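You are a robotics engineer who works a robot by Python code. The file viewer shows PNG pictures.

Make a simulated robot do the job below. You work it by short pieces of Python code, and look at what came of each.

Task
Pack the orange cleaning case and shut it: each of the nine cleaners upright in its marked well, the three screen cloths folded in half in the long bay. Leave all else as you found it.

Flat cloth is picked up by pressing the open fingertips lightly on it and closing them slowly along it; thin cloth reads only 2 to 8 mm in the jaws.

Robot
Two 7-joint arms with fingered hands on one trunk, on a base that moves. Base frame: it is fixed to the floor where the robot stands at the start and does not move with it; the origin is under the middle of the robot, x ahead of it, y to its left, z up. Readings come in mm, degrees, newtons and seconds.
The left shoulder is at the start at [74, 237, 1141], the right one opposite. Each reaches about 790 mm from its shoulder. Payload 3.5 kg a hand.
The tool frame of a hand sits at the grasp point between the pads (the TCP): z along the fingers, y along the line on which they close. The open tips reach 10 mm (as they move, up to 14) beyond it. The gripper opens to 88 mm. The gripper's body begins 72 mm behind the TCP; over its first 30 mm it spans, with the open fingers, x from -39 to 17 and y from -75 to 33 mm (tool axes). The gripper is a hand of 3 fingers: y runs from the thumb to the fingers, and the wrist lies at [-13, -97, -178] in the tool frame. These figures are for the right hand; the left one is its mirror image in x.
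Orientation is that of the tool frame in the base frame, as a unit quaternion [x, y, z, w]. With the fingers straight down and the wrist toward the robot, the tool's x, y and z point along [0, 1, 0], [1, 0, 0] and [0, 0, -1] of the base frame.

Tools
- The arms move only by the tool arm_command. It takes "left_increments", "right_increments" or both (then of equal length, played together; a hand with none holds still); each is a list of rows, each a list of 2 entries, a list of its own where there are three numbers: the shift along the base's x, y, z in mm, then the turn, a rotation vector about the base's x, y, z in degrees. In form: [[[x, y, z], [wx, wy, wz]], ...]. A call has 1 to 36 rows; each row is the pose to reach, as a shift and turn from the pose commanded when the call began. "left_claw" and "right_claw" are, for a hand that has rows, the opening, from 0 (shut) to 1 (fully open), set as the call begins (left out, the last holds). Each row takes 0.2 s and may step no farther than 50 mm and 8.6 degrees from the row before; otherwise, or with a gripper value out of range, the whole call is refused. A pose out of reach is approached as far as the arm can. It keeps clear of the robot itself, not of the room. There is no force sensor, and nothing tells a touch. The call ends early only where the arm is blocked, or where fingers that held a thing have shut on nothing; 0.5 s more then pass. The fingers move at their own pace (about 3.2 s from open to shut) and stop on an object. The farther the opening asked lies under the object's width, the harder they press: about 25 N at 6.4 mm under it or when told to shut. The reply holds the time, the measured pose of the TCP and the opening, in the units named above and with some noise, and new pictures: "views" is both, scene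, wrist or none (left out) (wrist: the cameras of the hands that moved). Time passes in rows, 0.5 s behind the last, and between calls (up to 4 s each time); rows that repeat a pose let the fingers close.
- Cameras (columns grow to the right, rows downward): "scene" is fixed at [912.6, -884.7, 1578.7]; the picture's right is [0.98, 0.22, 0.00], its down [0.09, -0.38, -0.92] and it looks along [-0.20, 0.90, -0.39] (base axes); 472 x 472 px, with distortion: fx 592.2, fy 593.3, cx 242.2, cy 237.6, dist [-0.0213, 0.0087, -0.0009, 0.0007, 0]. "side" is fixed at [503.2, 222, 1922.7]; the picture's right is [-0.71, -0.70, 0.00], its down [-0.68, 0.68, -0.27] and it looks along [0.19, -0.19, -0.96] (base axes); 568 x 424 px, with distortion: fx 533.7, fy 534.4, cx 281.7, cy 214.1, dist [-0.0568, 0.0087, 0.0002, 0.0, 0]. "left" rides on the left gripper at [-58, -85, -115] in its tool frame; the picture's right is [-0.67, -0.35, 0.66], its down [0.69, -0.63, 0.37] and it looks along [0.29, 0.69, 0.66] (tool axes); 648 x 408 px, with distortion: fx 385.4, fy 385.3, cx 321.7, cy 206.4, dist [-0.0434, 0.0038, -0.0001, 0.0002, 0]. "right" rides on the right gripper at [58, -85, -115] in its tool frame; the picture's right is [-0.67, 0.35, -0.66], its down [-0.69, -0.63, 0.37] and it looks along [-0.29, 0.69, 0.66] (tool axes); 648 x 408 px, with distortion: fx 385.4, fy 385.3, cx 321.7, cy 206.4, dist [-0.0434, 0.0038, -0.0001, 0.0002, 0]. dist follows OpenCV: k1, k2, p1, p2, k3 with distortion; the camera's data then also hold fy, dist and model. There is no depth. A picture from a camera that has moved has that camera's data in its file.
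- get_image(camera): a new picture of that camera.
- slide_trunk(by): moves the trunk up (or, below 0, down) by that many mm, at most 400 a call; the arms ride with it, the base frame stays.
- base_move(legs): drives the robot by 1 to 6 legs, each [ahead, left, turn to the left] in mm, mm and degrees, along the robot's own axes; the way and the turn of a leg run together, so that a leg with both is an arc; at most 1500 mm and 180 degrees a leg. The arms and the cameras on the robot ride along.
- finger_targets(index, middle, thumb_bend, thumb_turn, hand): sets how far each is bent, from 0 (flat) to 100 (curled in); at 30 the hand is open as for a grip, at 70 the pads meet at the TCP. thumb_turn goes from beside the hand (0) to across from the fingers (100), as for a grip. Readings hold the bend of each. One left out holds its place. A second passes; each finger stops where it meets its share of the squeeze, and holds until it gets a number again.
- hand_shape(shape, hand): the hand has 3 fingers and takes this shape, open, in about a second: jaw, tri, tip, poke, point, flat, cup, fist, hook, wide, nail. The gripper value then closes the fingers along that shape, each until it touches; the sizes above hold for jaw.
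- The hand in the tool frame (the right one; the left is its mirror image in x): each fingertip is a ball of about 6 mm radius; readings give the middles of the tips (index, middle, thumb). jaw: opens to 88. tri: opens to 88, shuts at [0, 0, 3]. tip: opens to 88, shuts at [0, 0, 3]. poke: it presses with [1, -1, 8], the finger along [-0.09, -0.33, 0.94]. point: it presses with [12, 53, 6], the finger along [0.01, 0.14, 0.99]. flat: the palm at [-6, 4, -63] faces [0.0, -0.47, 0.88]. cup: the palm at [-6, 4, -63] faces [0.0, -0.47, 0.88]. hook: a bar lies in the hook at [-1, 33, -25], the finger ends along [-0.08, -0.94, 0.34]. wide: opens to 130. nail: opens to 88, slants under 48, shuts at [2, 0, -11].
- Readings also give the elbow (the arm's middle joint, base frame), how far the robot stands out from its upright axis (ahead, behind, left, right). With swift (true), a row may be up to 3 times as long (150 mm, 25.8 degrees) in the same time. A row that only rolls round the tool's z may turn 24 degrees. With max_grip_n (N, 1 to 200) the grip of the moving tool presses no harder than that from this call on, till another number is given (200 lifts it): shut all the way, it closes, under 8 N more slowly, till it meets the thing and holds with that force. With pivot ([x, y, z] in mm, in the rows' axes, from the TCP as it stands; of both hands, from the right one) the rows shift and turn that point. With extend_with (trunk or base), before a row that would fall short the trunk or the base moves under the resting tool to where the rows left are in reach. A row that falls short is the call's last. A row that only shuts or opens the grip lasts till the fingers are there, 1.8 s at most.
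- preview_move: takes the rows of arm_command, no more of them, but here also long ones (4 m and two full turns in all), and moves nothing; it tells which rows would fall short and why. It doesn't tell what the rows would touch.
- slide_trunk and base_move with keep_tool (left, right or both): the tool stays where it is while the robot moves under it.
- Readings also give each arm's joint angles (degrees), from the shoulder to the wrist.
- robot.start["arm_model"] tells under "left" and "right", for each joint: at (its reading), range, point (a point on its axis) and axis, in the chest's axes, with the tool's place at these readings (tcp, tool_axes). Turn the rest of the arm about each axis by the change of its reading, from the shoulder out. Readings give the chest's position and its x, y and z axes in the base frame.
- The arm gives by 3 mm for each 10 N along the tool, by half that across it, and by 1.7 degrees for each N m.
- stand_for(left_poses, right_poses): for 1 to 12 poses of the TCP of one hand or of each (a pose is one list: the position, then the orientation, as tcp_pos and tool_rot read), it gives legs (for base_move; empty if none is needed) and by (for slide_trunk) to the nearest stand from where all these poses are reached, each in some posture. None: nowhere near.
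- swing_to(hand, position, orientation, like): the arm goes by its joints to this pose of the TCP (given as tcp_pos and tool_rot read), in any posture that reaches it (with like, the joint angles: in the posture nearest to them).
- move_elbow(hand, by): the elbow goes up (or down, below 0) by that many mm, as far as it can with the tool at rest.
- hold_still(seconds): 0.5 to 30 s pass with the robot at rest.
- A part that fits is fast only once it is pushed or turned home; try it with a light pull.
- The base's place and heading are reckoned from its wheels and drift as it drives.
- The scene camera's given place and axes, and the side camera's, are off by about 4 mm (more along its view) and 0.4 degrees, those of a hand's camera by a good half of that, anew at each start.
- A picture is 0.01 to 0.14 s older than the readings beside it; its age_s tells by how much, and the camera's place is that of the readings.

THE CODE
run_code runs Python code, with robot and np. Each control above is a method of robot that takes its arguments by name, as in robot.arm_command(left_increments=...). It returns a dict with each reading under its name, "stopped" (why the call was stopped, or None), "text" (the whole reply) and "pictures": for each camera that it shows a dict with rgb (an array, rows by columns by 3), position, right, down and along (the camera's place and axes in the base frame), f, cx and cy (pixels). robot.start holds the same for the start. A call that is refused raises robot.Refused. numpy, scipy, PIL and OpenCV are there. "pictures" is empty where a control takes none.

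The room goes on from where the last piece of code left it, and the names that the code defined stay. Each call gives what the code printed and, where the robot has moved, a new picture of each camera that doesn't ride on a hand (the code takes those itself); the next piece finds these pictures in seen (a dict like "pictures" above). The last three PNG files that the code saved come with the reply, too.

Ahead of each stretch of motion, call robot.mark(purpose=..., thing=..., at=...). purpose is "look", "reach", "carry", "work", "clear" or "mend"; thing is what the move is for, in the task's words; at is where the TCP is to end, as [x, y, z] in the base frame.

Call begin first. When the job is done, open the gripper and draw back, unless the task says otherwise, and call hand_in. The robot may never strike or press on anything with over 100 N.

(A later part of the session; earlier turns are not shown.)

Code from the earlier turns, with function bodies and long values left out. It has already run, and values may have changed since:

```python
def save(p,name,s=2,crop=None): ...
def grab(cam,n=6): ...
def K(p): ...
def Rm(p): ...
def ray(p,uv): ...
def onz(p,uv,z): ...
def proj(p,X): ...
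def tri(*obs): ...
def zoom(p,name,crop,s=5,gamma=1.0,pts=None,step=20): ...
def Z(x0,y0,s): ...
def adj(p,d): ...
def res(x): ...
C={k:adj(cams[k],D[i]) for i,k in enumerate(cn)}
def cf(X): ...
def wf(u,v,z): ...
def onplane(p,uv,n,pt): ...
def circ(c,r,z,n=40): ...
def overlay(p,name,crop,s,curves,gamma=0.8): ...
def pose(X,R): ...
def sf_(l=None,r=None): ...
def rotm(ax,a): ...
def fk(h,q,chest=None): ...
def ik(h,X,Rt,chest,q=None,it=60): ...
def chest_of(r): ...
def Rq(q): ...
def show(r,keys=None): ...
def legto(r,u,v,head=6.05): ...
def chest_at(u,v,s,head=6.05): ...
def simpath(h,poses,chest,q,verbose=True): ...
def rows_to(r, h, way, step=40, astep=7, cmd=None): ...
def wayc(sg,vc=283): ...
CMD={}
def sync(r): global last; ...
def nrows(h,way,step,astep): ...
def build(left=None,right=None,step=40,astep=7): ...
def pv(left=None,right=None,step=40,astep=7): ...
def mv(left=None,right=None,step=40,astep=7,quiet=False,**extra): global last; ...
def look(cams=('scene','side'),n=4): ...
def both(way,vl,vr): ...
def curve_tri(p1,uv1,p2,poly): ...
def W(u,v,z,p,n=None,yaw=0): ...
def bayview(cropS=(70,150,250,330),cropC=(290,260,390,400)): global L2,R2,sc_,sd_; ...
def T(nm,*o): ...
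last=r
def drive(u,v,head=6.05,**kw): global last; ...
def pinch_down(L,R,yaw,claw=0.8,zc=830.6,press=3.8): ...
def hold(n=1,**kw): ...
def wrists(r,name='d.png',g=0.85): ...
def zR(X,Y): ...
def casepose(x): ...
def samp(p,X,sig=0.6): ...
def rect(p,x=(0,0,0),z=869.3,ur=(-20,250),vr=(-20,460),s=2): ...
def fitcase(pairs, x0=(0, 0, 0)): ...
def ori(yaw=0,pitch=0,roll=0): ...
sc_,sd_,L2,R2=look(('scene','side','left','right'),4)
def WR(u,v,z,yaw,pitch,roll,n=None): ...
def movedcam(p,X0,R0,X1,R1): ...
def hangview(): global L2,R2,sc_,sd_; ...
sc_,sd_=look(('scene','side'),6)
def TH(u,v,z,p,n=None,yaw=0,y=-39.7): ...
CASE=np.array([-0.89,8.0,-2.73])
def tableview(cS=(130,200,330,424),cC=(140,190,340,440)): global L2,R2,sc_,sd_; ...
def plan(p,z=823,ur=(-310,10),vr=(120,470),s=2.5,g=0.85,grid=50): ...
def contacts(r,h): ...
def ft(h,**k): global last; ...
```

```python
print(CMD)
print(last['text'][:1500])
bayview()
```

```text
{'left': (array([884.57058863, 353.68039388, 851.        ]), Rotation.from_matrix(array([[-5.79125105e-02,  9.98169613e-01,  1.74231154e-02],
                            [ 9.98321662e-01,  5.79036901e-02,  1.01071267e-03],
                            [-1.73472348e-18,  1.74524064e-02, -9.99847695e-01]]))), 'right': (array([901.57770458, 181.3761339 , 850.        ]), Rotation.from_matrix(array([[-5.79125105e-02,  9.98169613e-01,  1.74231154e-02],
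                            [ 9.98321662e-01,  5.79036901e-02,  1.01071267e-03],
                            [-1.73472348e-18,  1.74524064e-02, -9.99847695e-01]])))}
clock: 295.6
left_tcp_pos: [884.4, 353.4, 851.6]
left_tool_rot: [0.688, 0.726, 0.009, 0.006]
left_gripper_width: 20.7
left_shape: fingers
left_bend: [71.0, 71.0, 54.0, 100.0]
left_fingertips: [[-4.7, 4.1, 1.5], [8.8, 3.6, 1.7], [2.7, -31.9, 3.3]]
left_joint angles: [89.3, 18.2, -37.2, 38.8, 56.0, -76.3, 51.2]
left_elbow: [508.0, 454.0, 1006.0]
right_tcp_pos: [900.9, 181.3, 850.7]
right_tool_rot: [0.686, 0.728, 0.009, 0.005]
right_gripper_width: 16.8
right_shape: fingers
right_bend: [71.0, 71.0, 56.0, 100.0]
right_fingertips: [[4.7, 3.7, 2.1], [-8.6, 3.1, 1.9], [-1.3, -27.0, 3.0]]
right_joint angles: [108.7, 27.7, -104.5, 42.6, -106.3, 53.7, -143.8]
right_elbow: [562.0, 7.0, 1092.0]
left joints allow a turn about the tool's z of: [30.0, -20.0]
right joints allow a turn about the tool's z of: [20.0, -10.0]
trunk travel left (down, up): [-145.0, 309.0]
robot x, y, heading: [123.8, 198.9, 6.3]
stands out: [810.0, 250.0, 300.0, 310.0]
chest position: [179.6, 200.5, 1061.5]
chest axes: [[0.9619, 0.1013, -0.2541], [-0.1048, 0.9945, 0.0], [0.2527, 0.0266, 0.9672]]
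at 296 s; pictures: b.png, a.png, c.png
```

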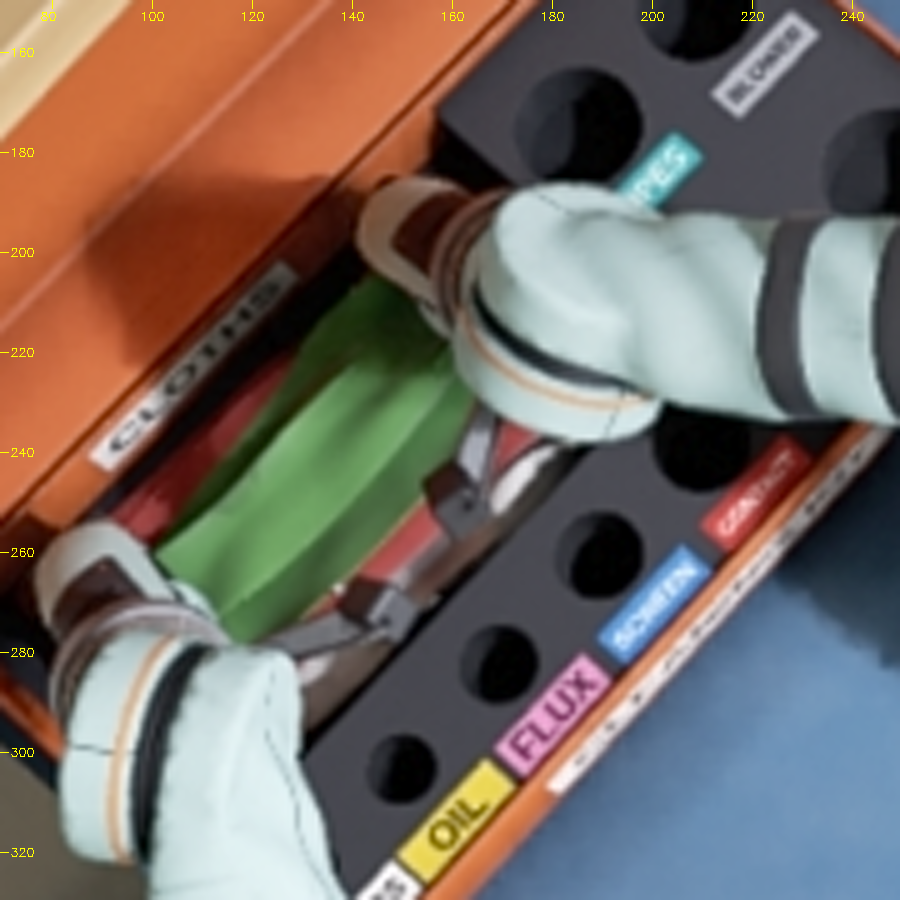

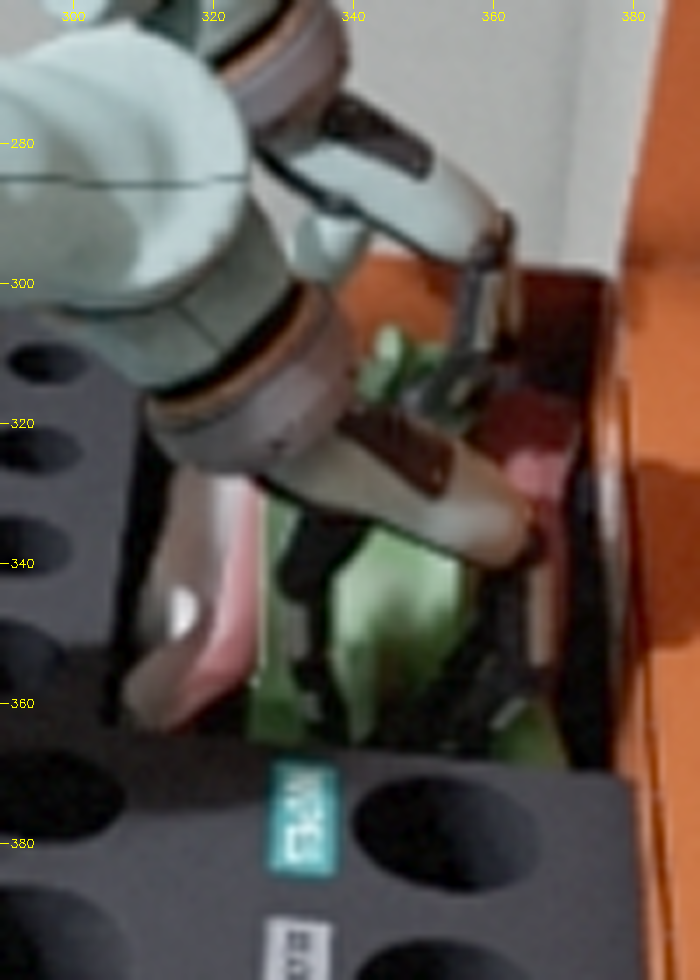

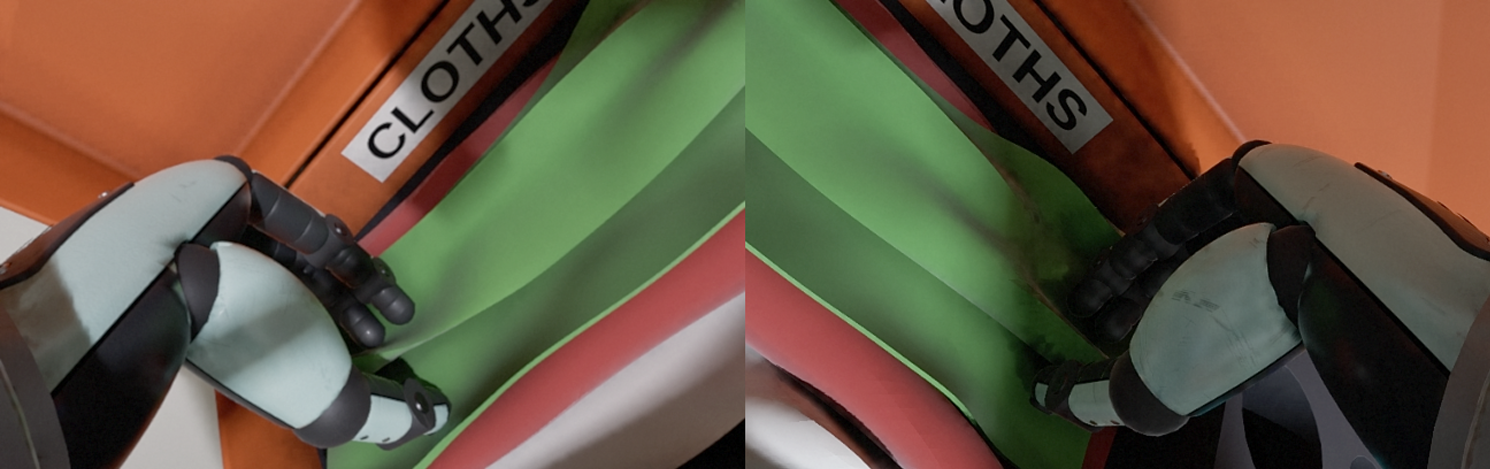

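```python
robot.mark(purpose='mend',thing='green screen cloth',at=[float(x) for x in wf(163,370,848)])
r=mv([W(163,370,848.5,1,1)],[W(170,197,847.5,1,1)])
ft('left',index=53,middle=53);ft('right',index=55,middle=55)
bayview()
```

```text
left t 296.3 at [162.4 369.7 850.2] err [-0.6 -0.4  1.7] rot [ 0.2 -0.2 -0.2] w 20.3 tips [[-4.7, 4.1, 1.5], [8.8, 3.6, 1.7], [2.1, -30.8, 3.7]] q [ 89.  18. -37.  38.  56. -76.  51.]
right t 296.3 at [169.9 196.8 849.9] err [-0.1 -0.2  2.4] rot [ 0.2 -0.   0.1] w 16.4 tips [[4.7, 3.7, 2.1], [-9.6, 3.4, 1.9], [-1.3, -27.0, 3.0]] q [ 108.   27. -104.   42. -106.   54. -144.]
left None [54.0, 54.0, 49.0, 100.0] [[-5.7, 23.0, 4.2], [10.0, 24.8, 3.0], [2.1, -30.8, 3.7]] [162.2 369.7 850.4] [-0.8 -0.4  1.9]
right None [55.0, 56.0, 54.0, 100.0] [[5.0, 22.6, 3.1], [-8.3, 20.3, 2.9], [-1.3, -27.0, 3.0]] [169.4 196.9 848.7] [-0.6 -0.2  1.2]
at 299 s; pictures: scene, side, b.png, a.png, c.png
```

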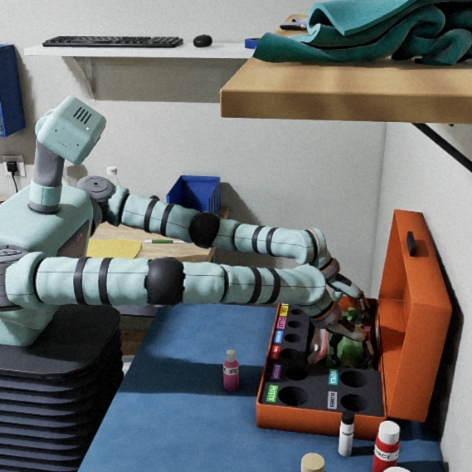

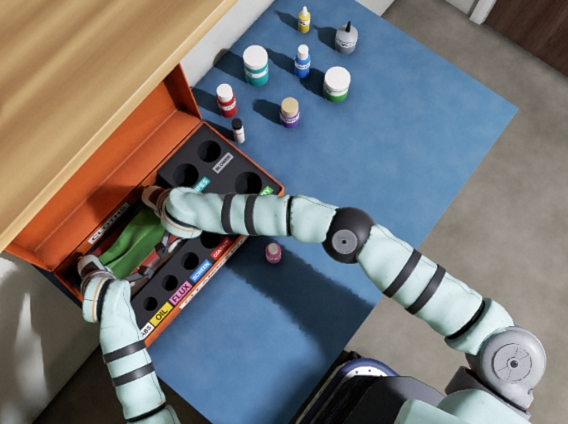

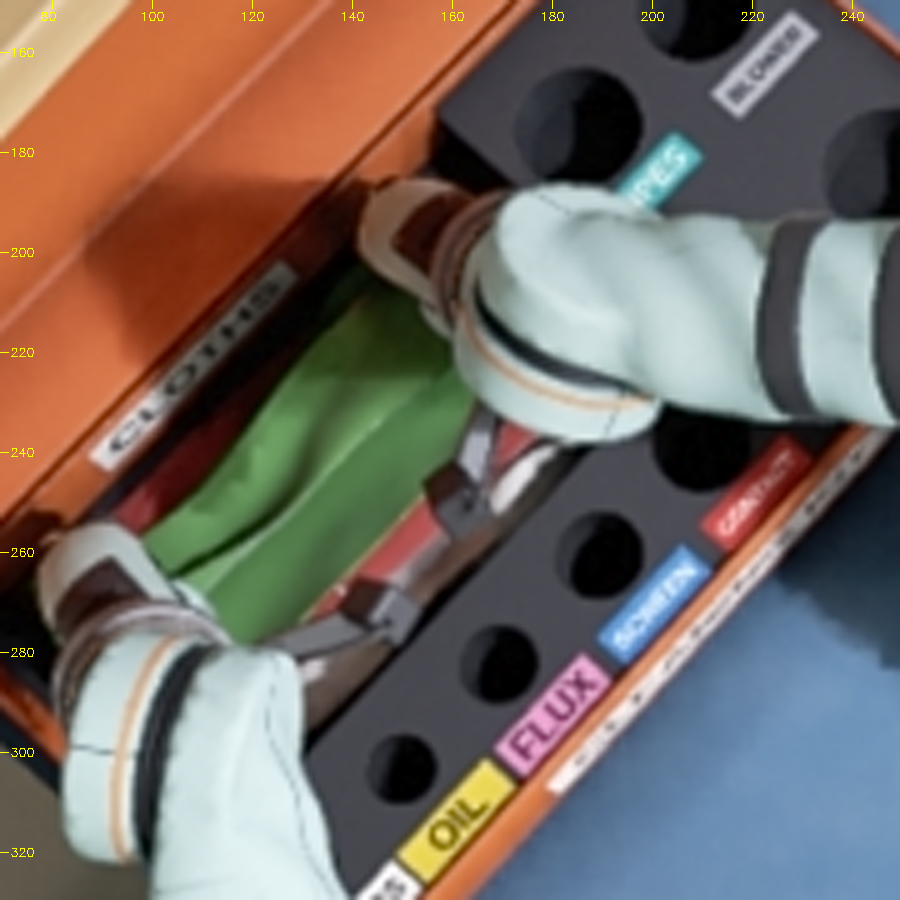

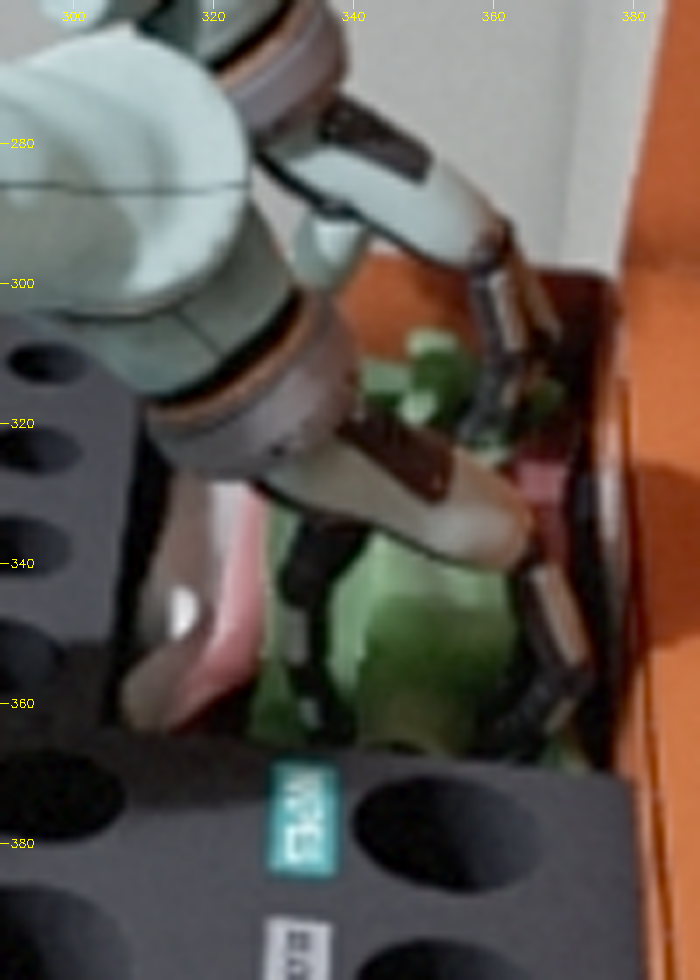

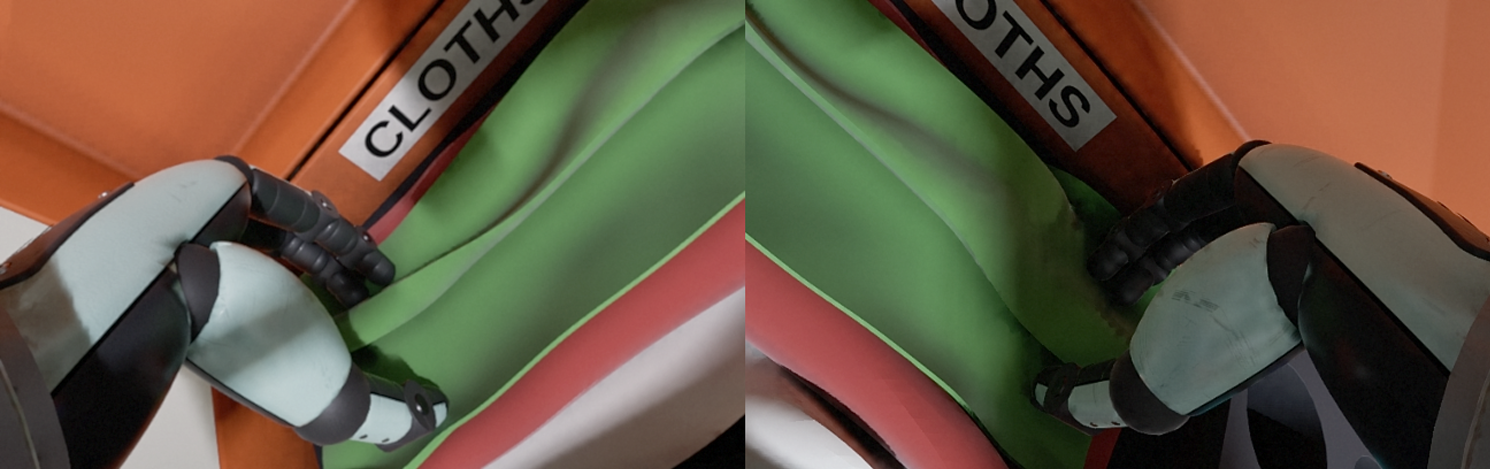

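```python
ft('left',index=37,middle=37);ft('right',index=42,middle=42)
bayview()
```

```text
left None [37.0, 37.0, 47.0, 100.0] [[-5.0, 42.1, 2.0], [8.9, 41.7, 3.7], [2.1, -30.8, 3.7]] [162.5 369.4 850.3] [-0.5 -0.6  1.8]
right None [42.0, 42.0, 51.0, 100.0] [[4.4, 35.5, 2.7], [-8.5, 36.2, 2.7], [-1.3, -27.0, 3.0]] [169.5 196.9 848.6] [-0.5 -0.2  1.1]
at 301 s; pictures: scene, side, b.png, a.png, c.png
```

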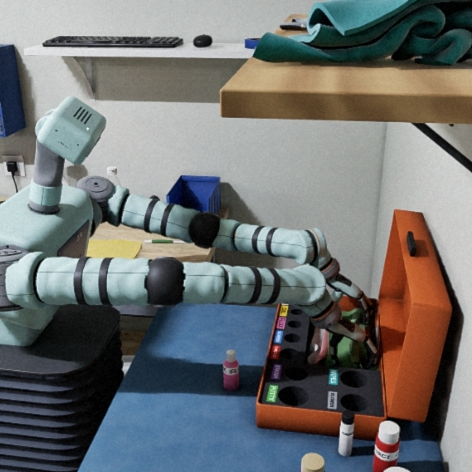

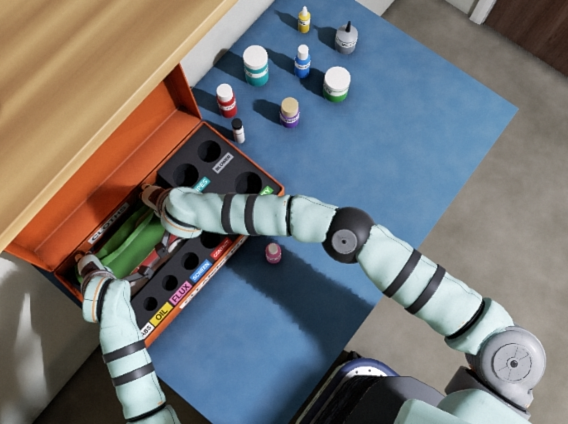

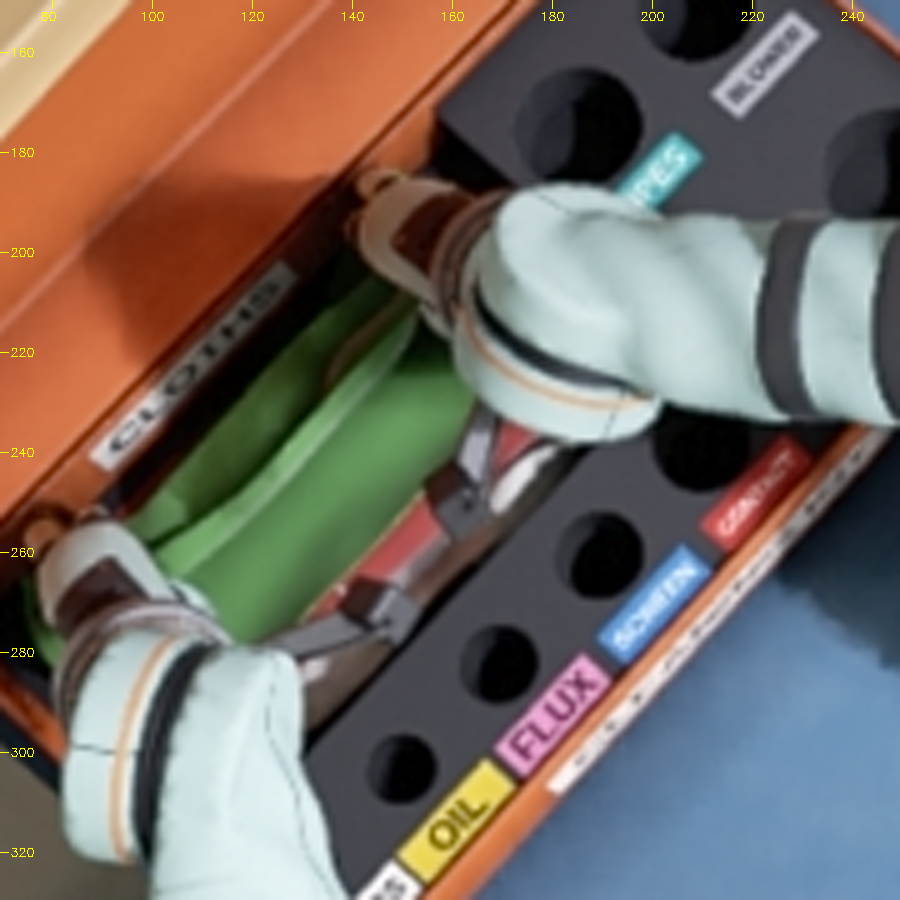

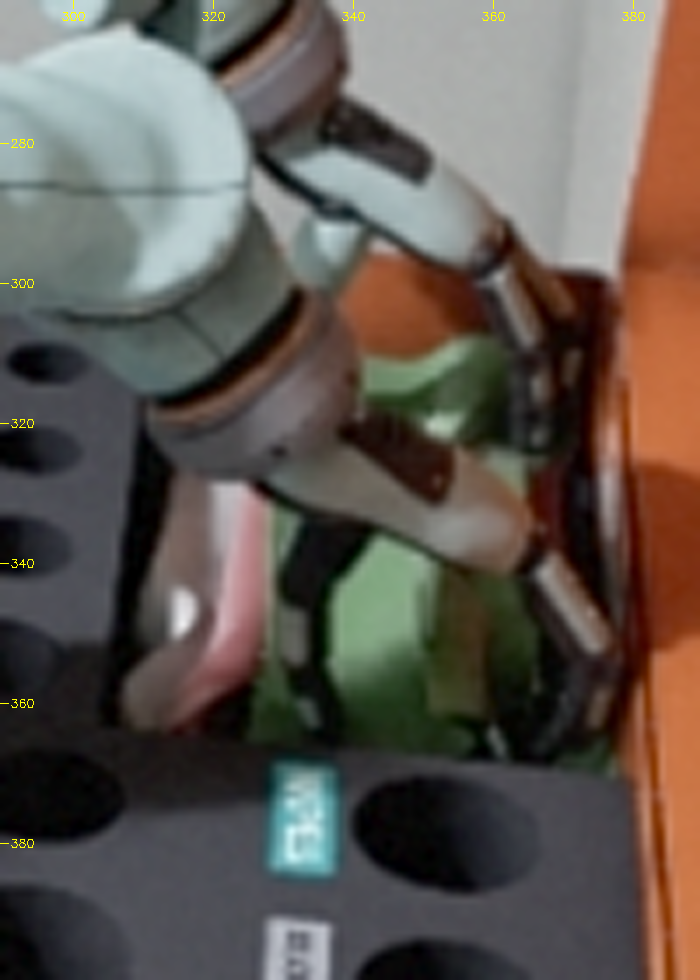

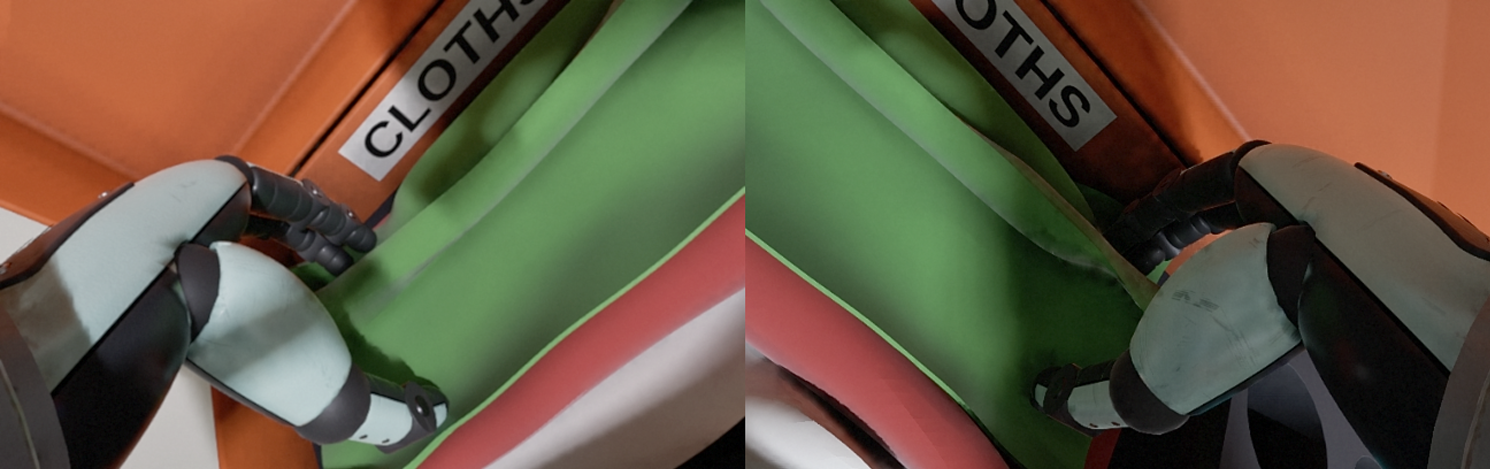

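```python
ims=[plan(p,z=850,ur=(70,245),vr=(140,440),s=2.6,g=0.7,grid=20) for p in (L2,R2,sd_,sc_)]
im=np.concatenate([np.concatenate(ims[:2],1),np.concatenate(ims[2:],1)],0);save(im,'a.png',1)
zoom(L2,'b.png',(230,0,648,408),2.4,0.65);zoom(R2,'c.png',(0,0,418,408),2.4,0.65)
```

```text
at 301 s; pictures: a.png, b.png, c.png
```

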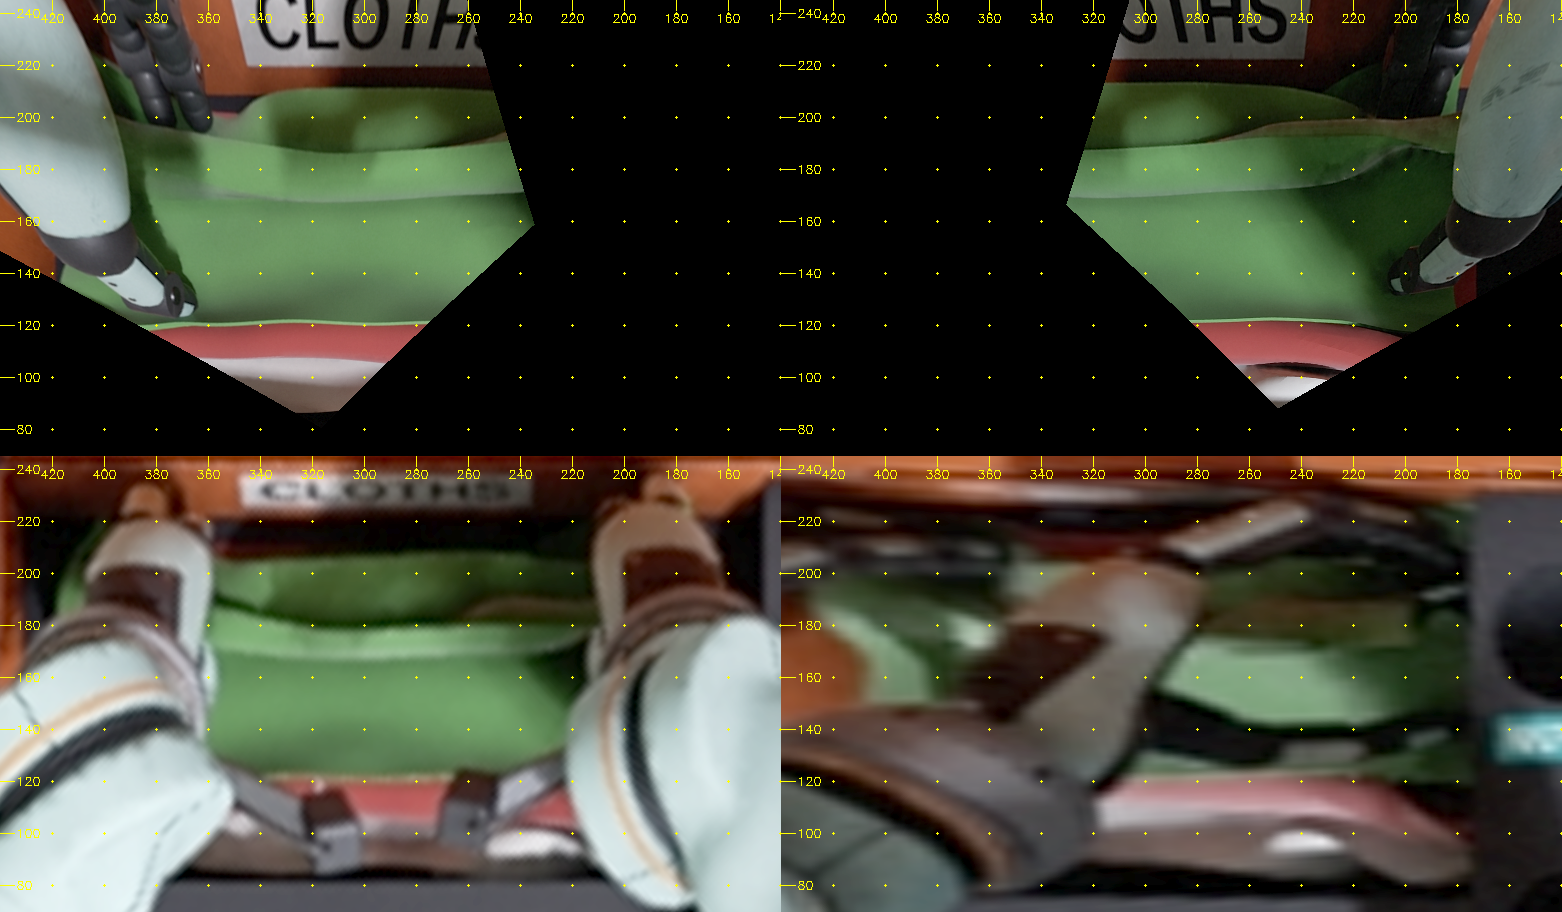

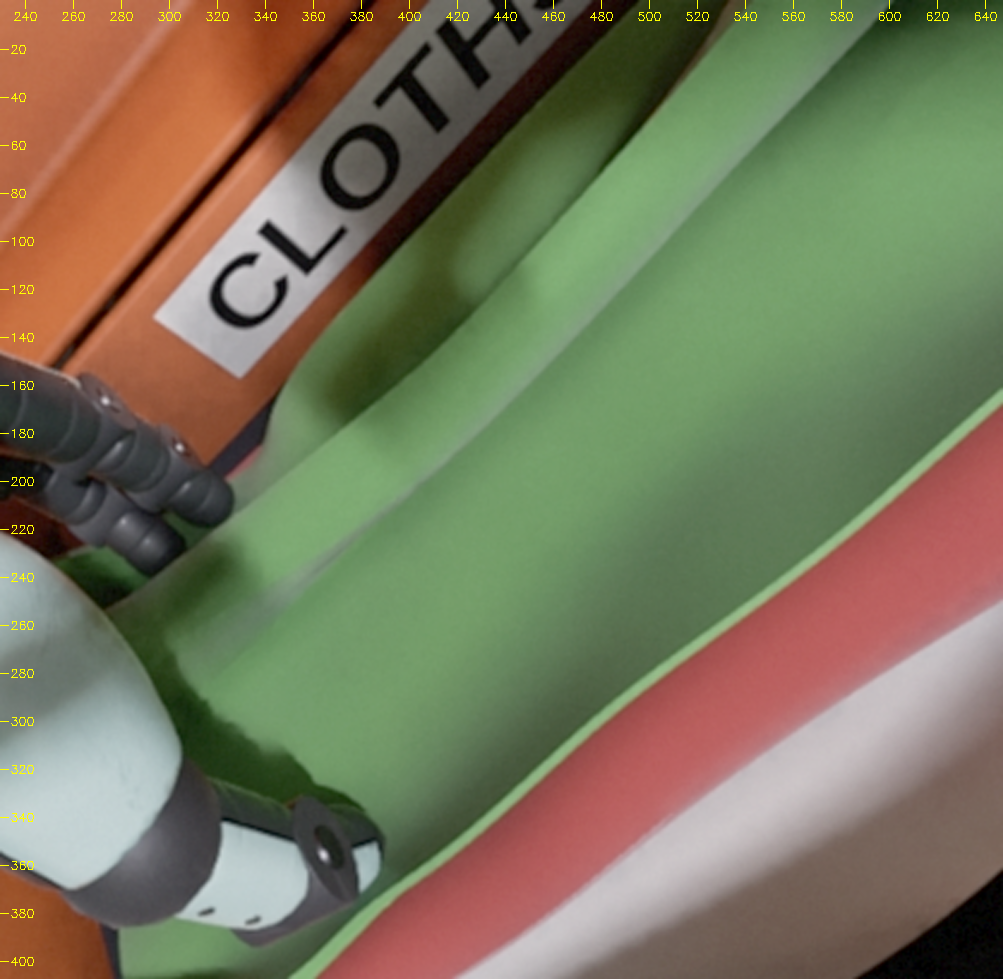

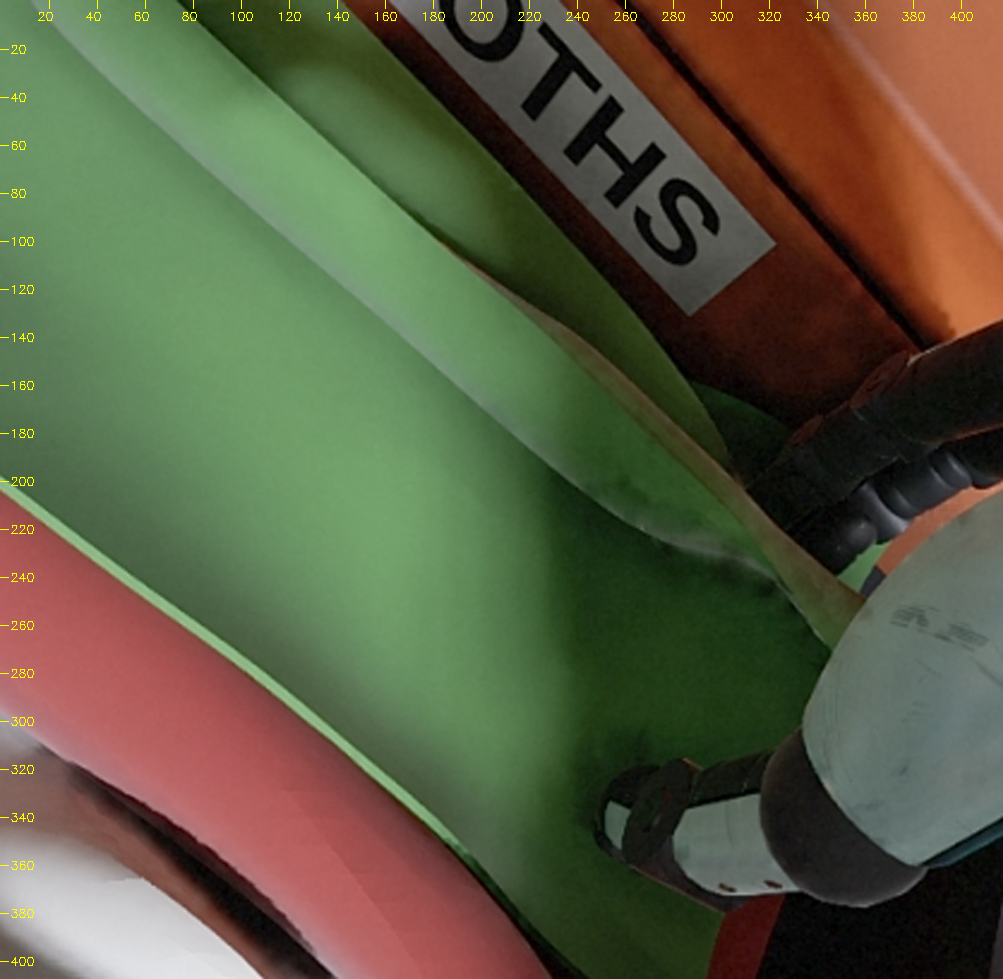

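```python
robot.mark(purpose='clear',thing='green screen cloth',at=[float(x) for x in wf(125,392,945)])
r=mv([W(162,370,858,1,1),W(160,370,876,1,1),W(125,392,945,4,2)],[W(169,197,857,1,1),W(167,197,875,1,1),W(125,170,945,4,2)])
bayview()
ims=[plan(p,z=850,ur=(70,245),vr=(140,440),s=2.6,g=0.7,grid=20) for p in (L2,R2,sd_,sc_)]
im=np.concatenate([np.concatenate(ims[:2],1),np.concatenate(ims[2:],1)],0);save(im,'b.png',1)
```

```text
left t 302.0 at [124.9 391.8 945. ] err [-0.1 -0.2  0. ] rot [ 0.2 -0.  -0.2] w 59.3 tips [[-5.0, 42.1, 2.0], [8.9, 41.8, 4.5], [2.1, -32.4, 2.5]] q [ 87.  29. -33.  66.  65. -99.  65.]
right t 302.0 at [123.9 169.6 944.9] err [-1.1 -0.4 -0.1] rot [0.2 0.1 0. ] w 49.1 tips [[4.4, 35.5, 2.7], [-8.5, 36.2, 2.7], [-1.3, -27.0, 3.0]] q [ 122.   45. -108.   72. -113.   59. -131.]
at 302 s; pictures: scene, side, a.png, c.png, b.png
```

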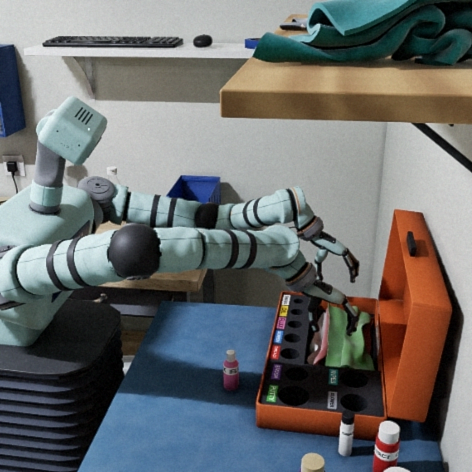

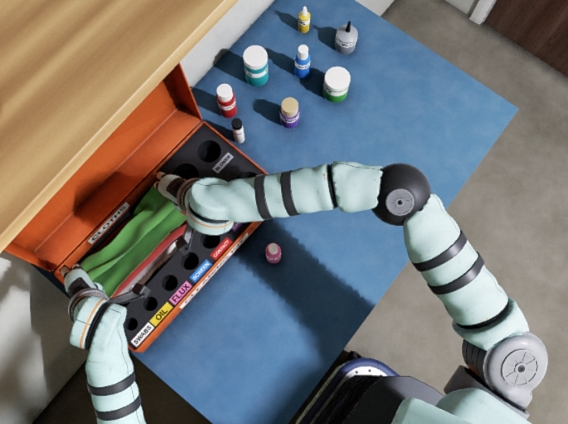

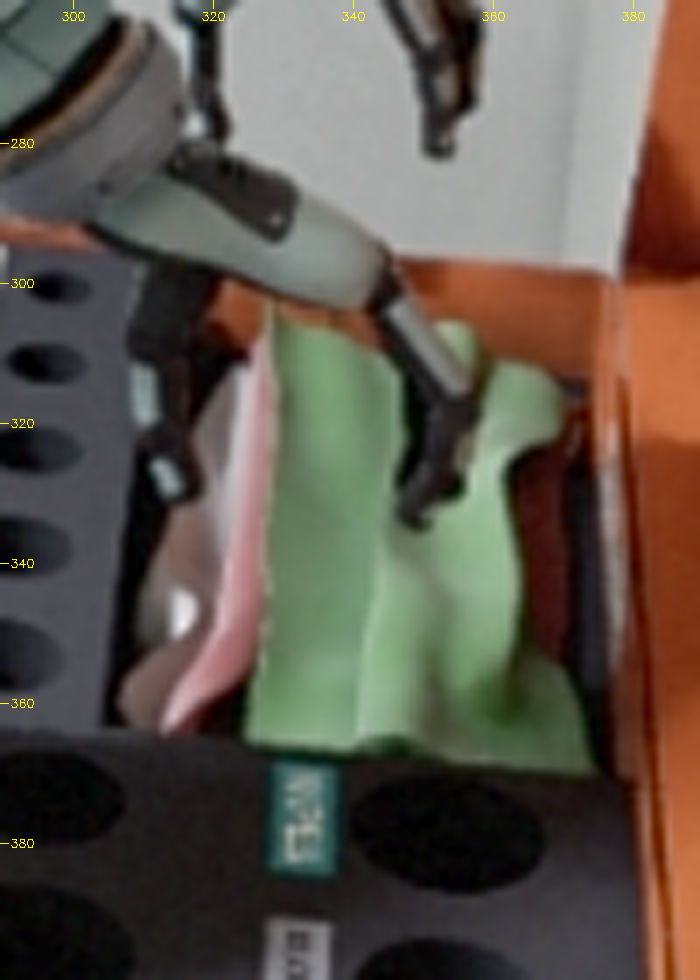

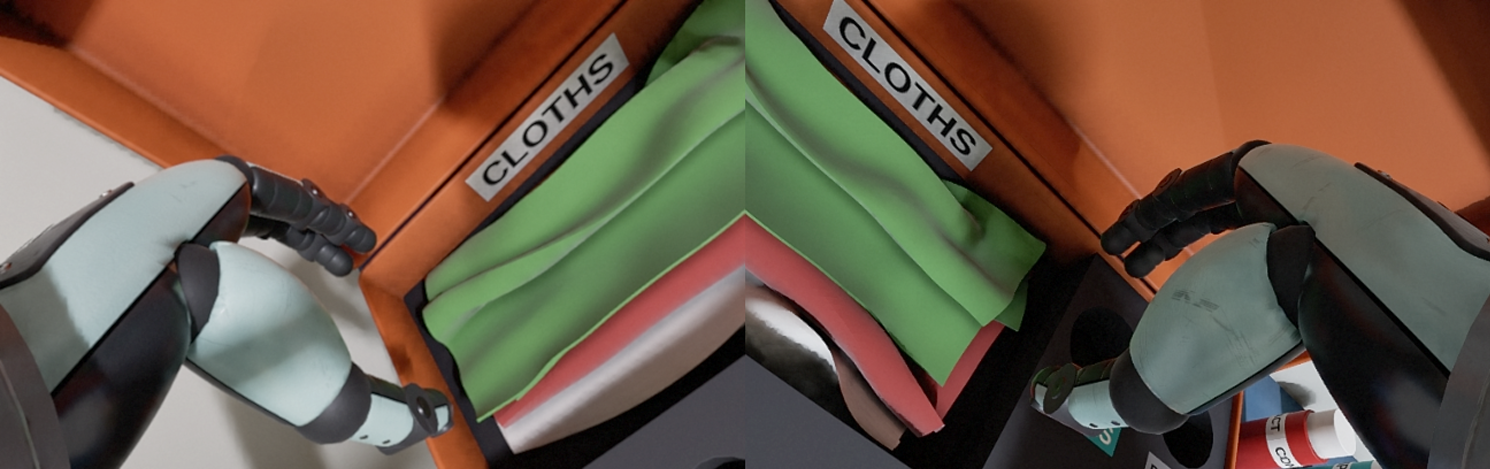

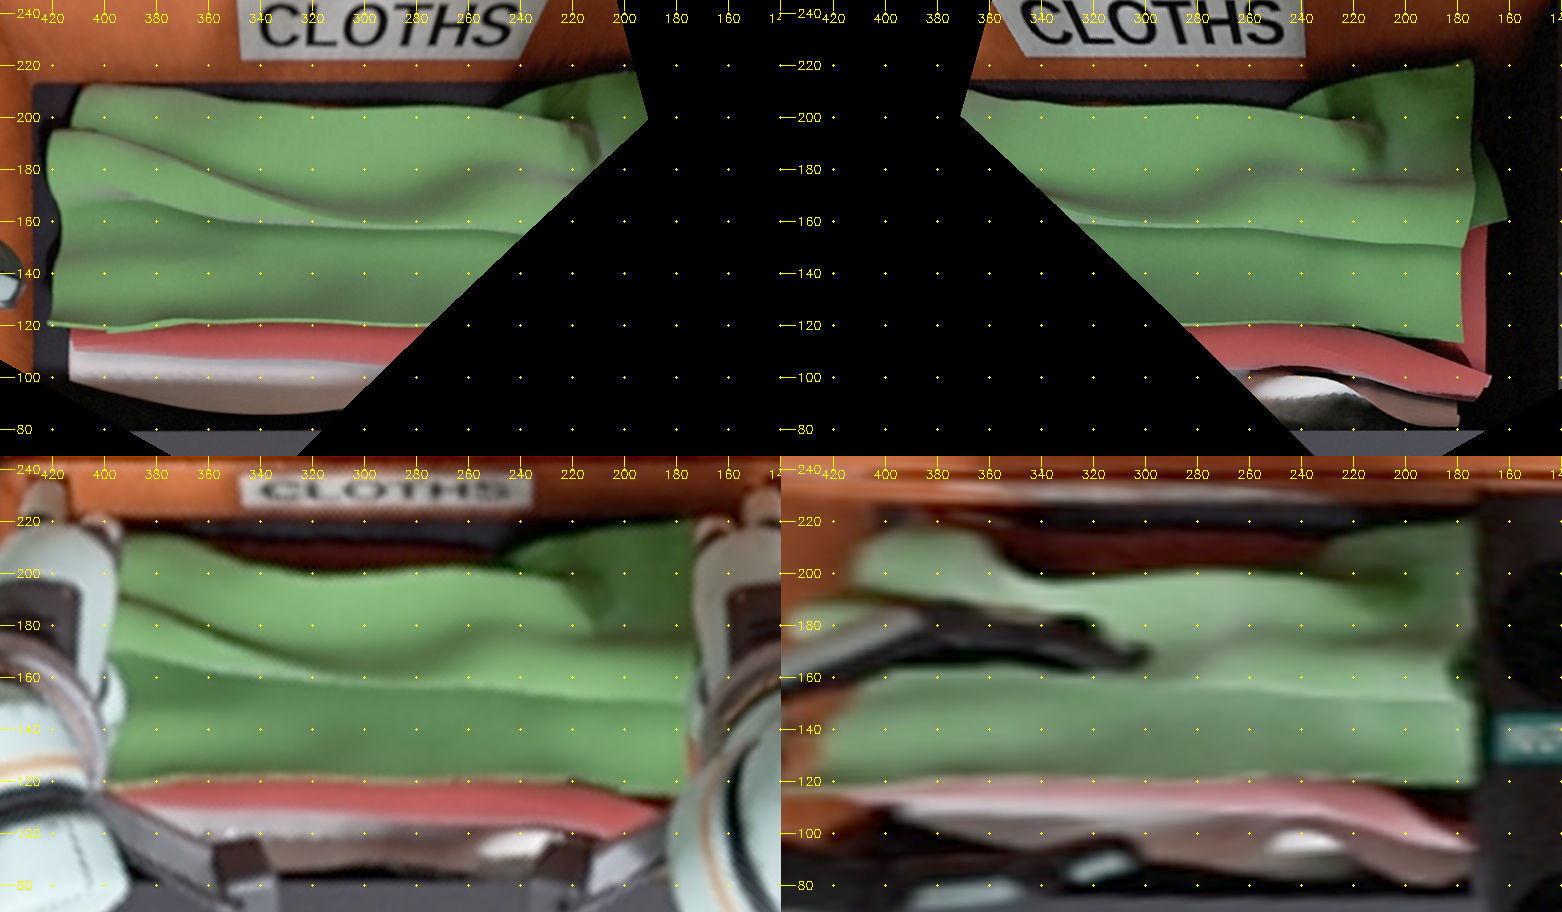

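```python
zoom(R2,'a.png',(60,130,300,400),4,0.6);zoom(L2,'b.png',(340,170,580,408),4,0.7)
```

```text
at 302 s; pictures: a.png, b.png
```

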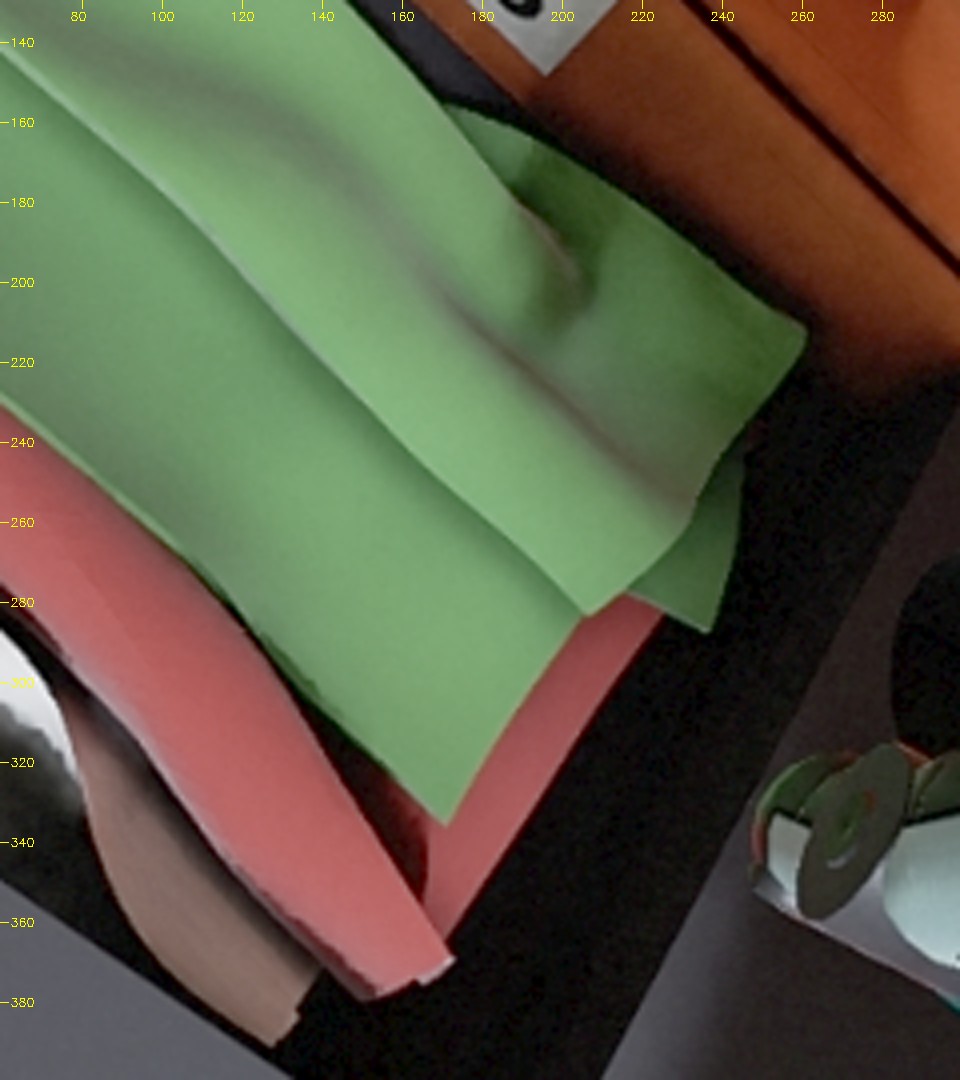

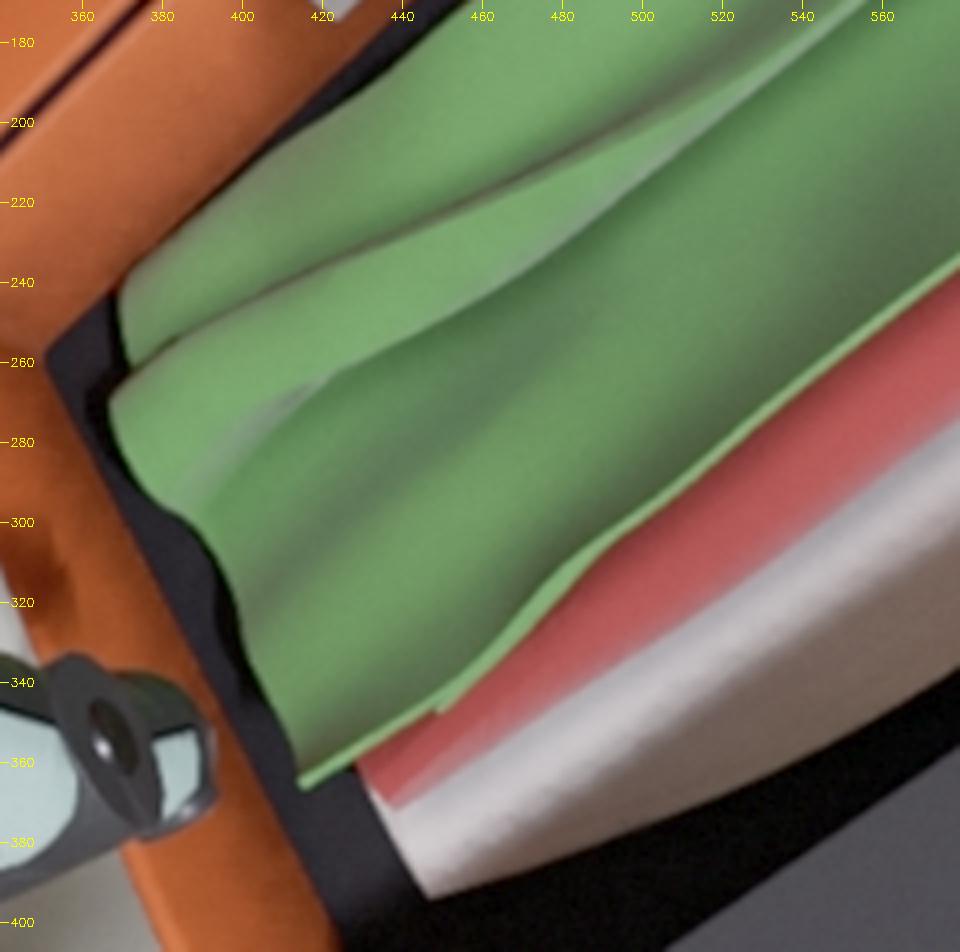

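```python
for nm,uv in (('top corner',(170.5,335)),('low tip',(236.5,287)),('pleat',(206,283)),('fold end',(260.5,212)),('red fold',(172.5,369)),('red edge',(224.5,283)),('low edge in',(216,278)),('low edge back',(245,243))):
    print(nm,[cf(onz(R2,uv,z)).round(1).tolist() for z in (838,845,852)])
for nm,uv in (('top corner',(414,366)),('low corner',(449,347))):
    print(nm,[cf(onz(L2,uv,z)).round(1).tolist() for z in (845,852,859)])
zoom(sd_,'a.png',(125,160,205,240),11,0.6,step=10);zoom(sc_,'b.png',(300,295,385,380),11,0.6,step=10)
```

```text
top corner [[118.5, 175.2, 838.0], [115.7, 176.9, 845.0], [112.8, 178.6, 852.0]]
low tip [[169.1, 157.1, 838.0], [164.6, 159.4, 845.0], [160.1, 161.7, 852.0]]
pleat [[157.1, 175.5, 838.0], [153.0, 177.2, 845.0], [148.9, 178.9, 852.0]]
fold end [[233.0, 172.4, 838.0], [226.5, 174.2, 845.0], [219.9, 175.9, 852.0]]
red fold [[104.8, 163.7, 838.0], [102.4, 165.8, 845.0], [100.0, 167.8, 852.0]]
red edge [[165.6, 165.5, 838.0], [161.2, 167.5, 845.0], [156.8, 169.5, 852.0]]
low edge in [[164.3, 172.0, 838.0], [160.0, 173.8, 845.0], [155.7, 175.6, 852.0]]
low edge back [[200.9, 168.9, 838.0], [195.3, 170.8, 845.0], [189.8, 172.7, 852.0]]
top corner [[123.2, 424.5, 845.0], [120.1, 421.4, 852.0], [117.0, 418.3, 859.0]]
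low corner [[119.7, 400.3, 845.0], [116.7, 398.1, 852.0], [113.8, 395.8, 859.0]]
at 302 s; pictures: a.png, b.png
```

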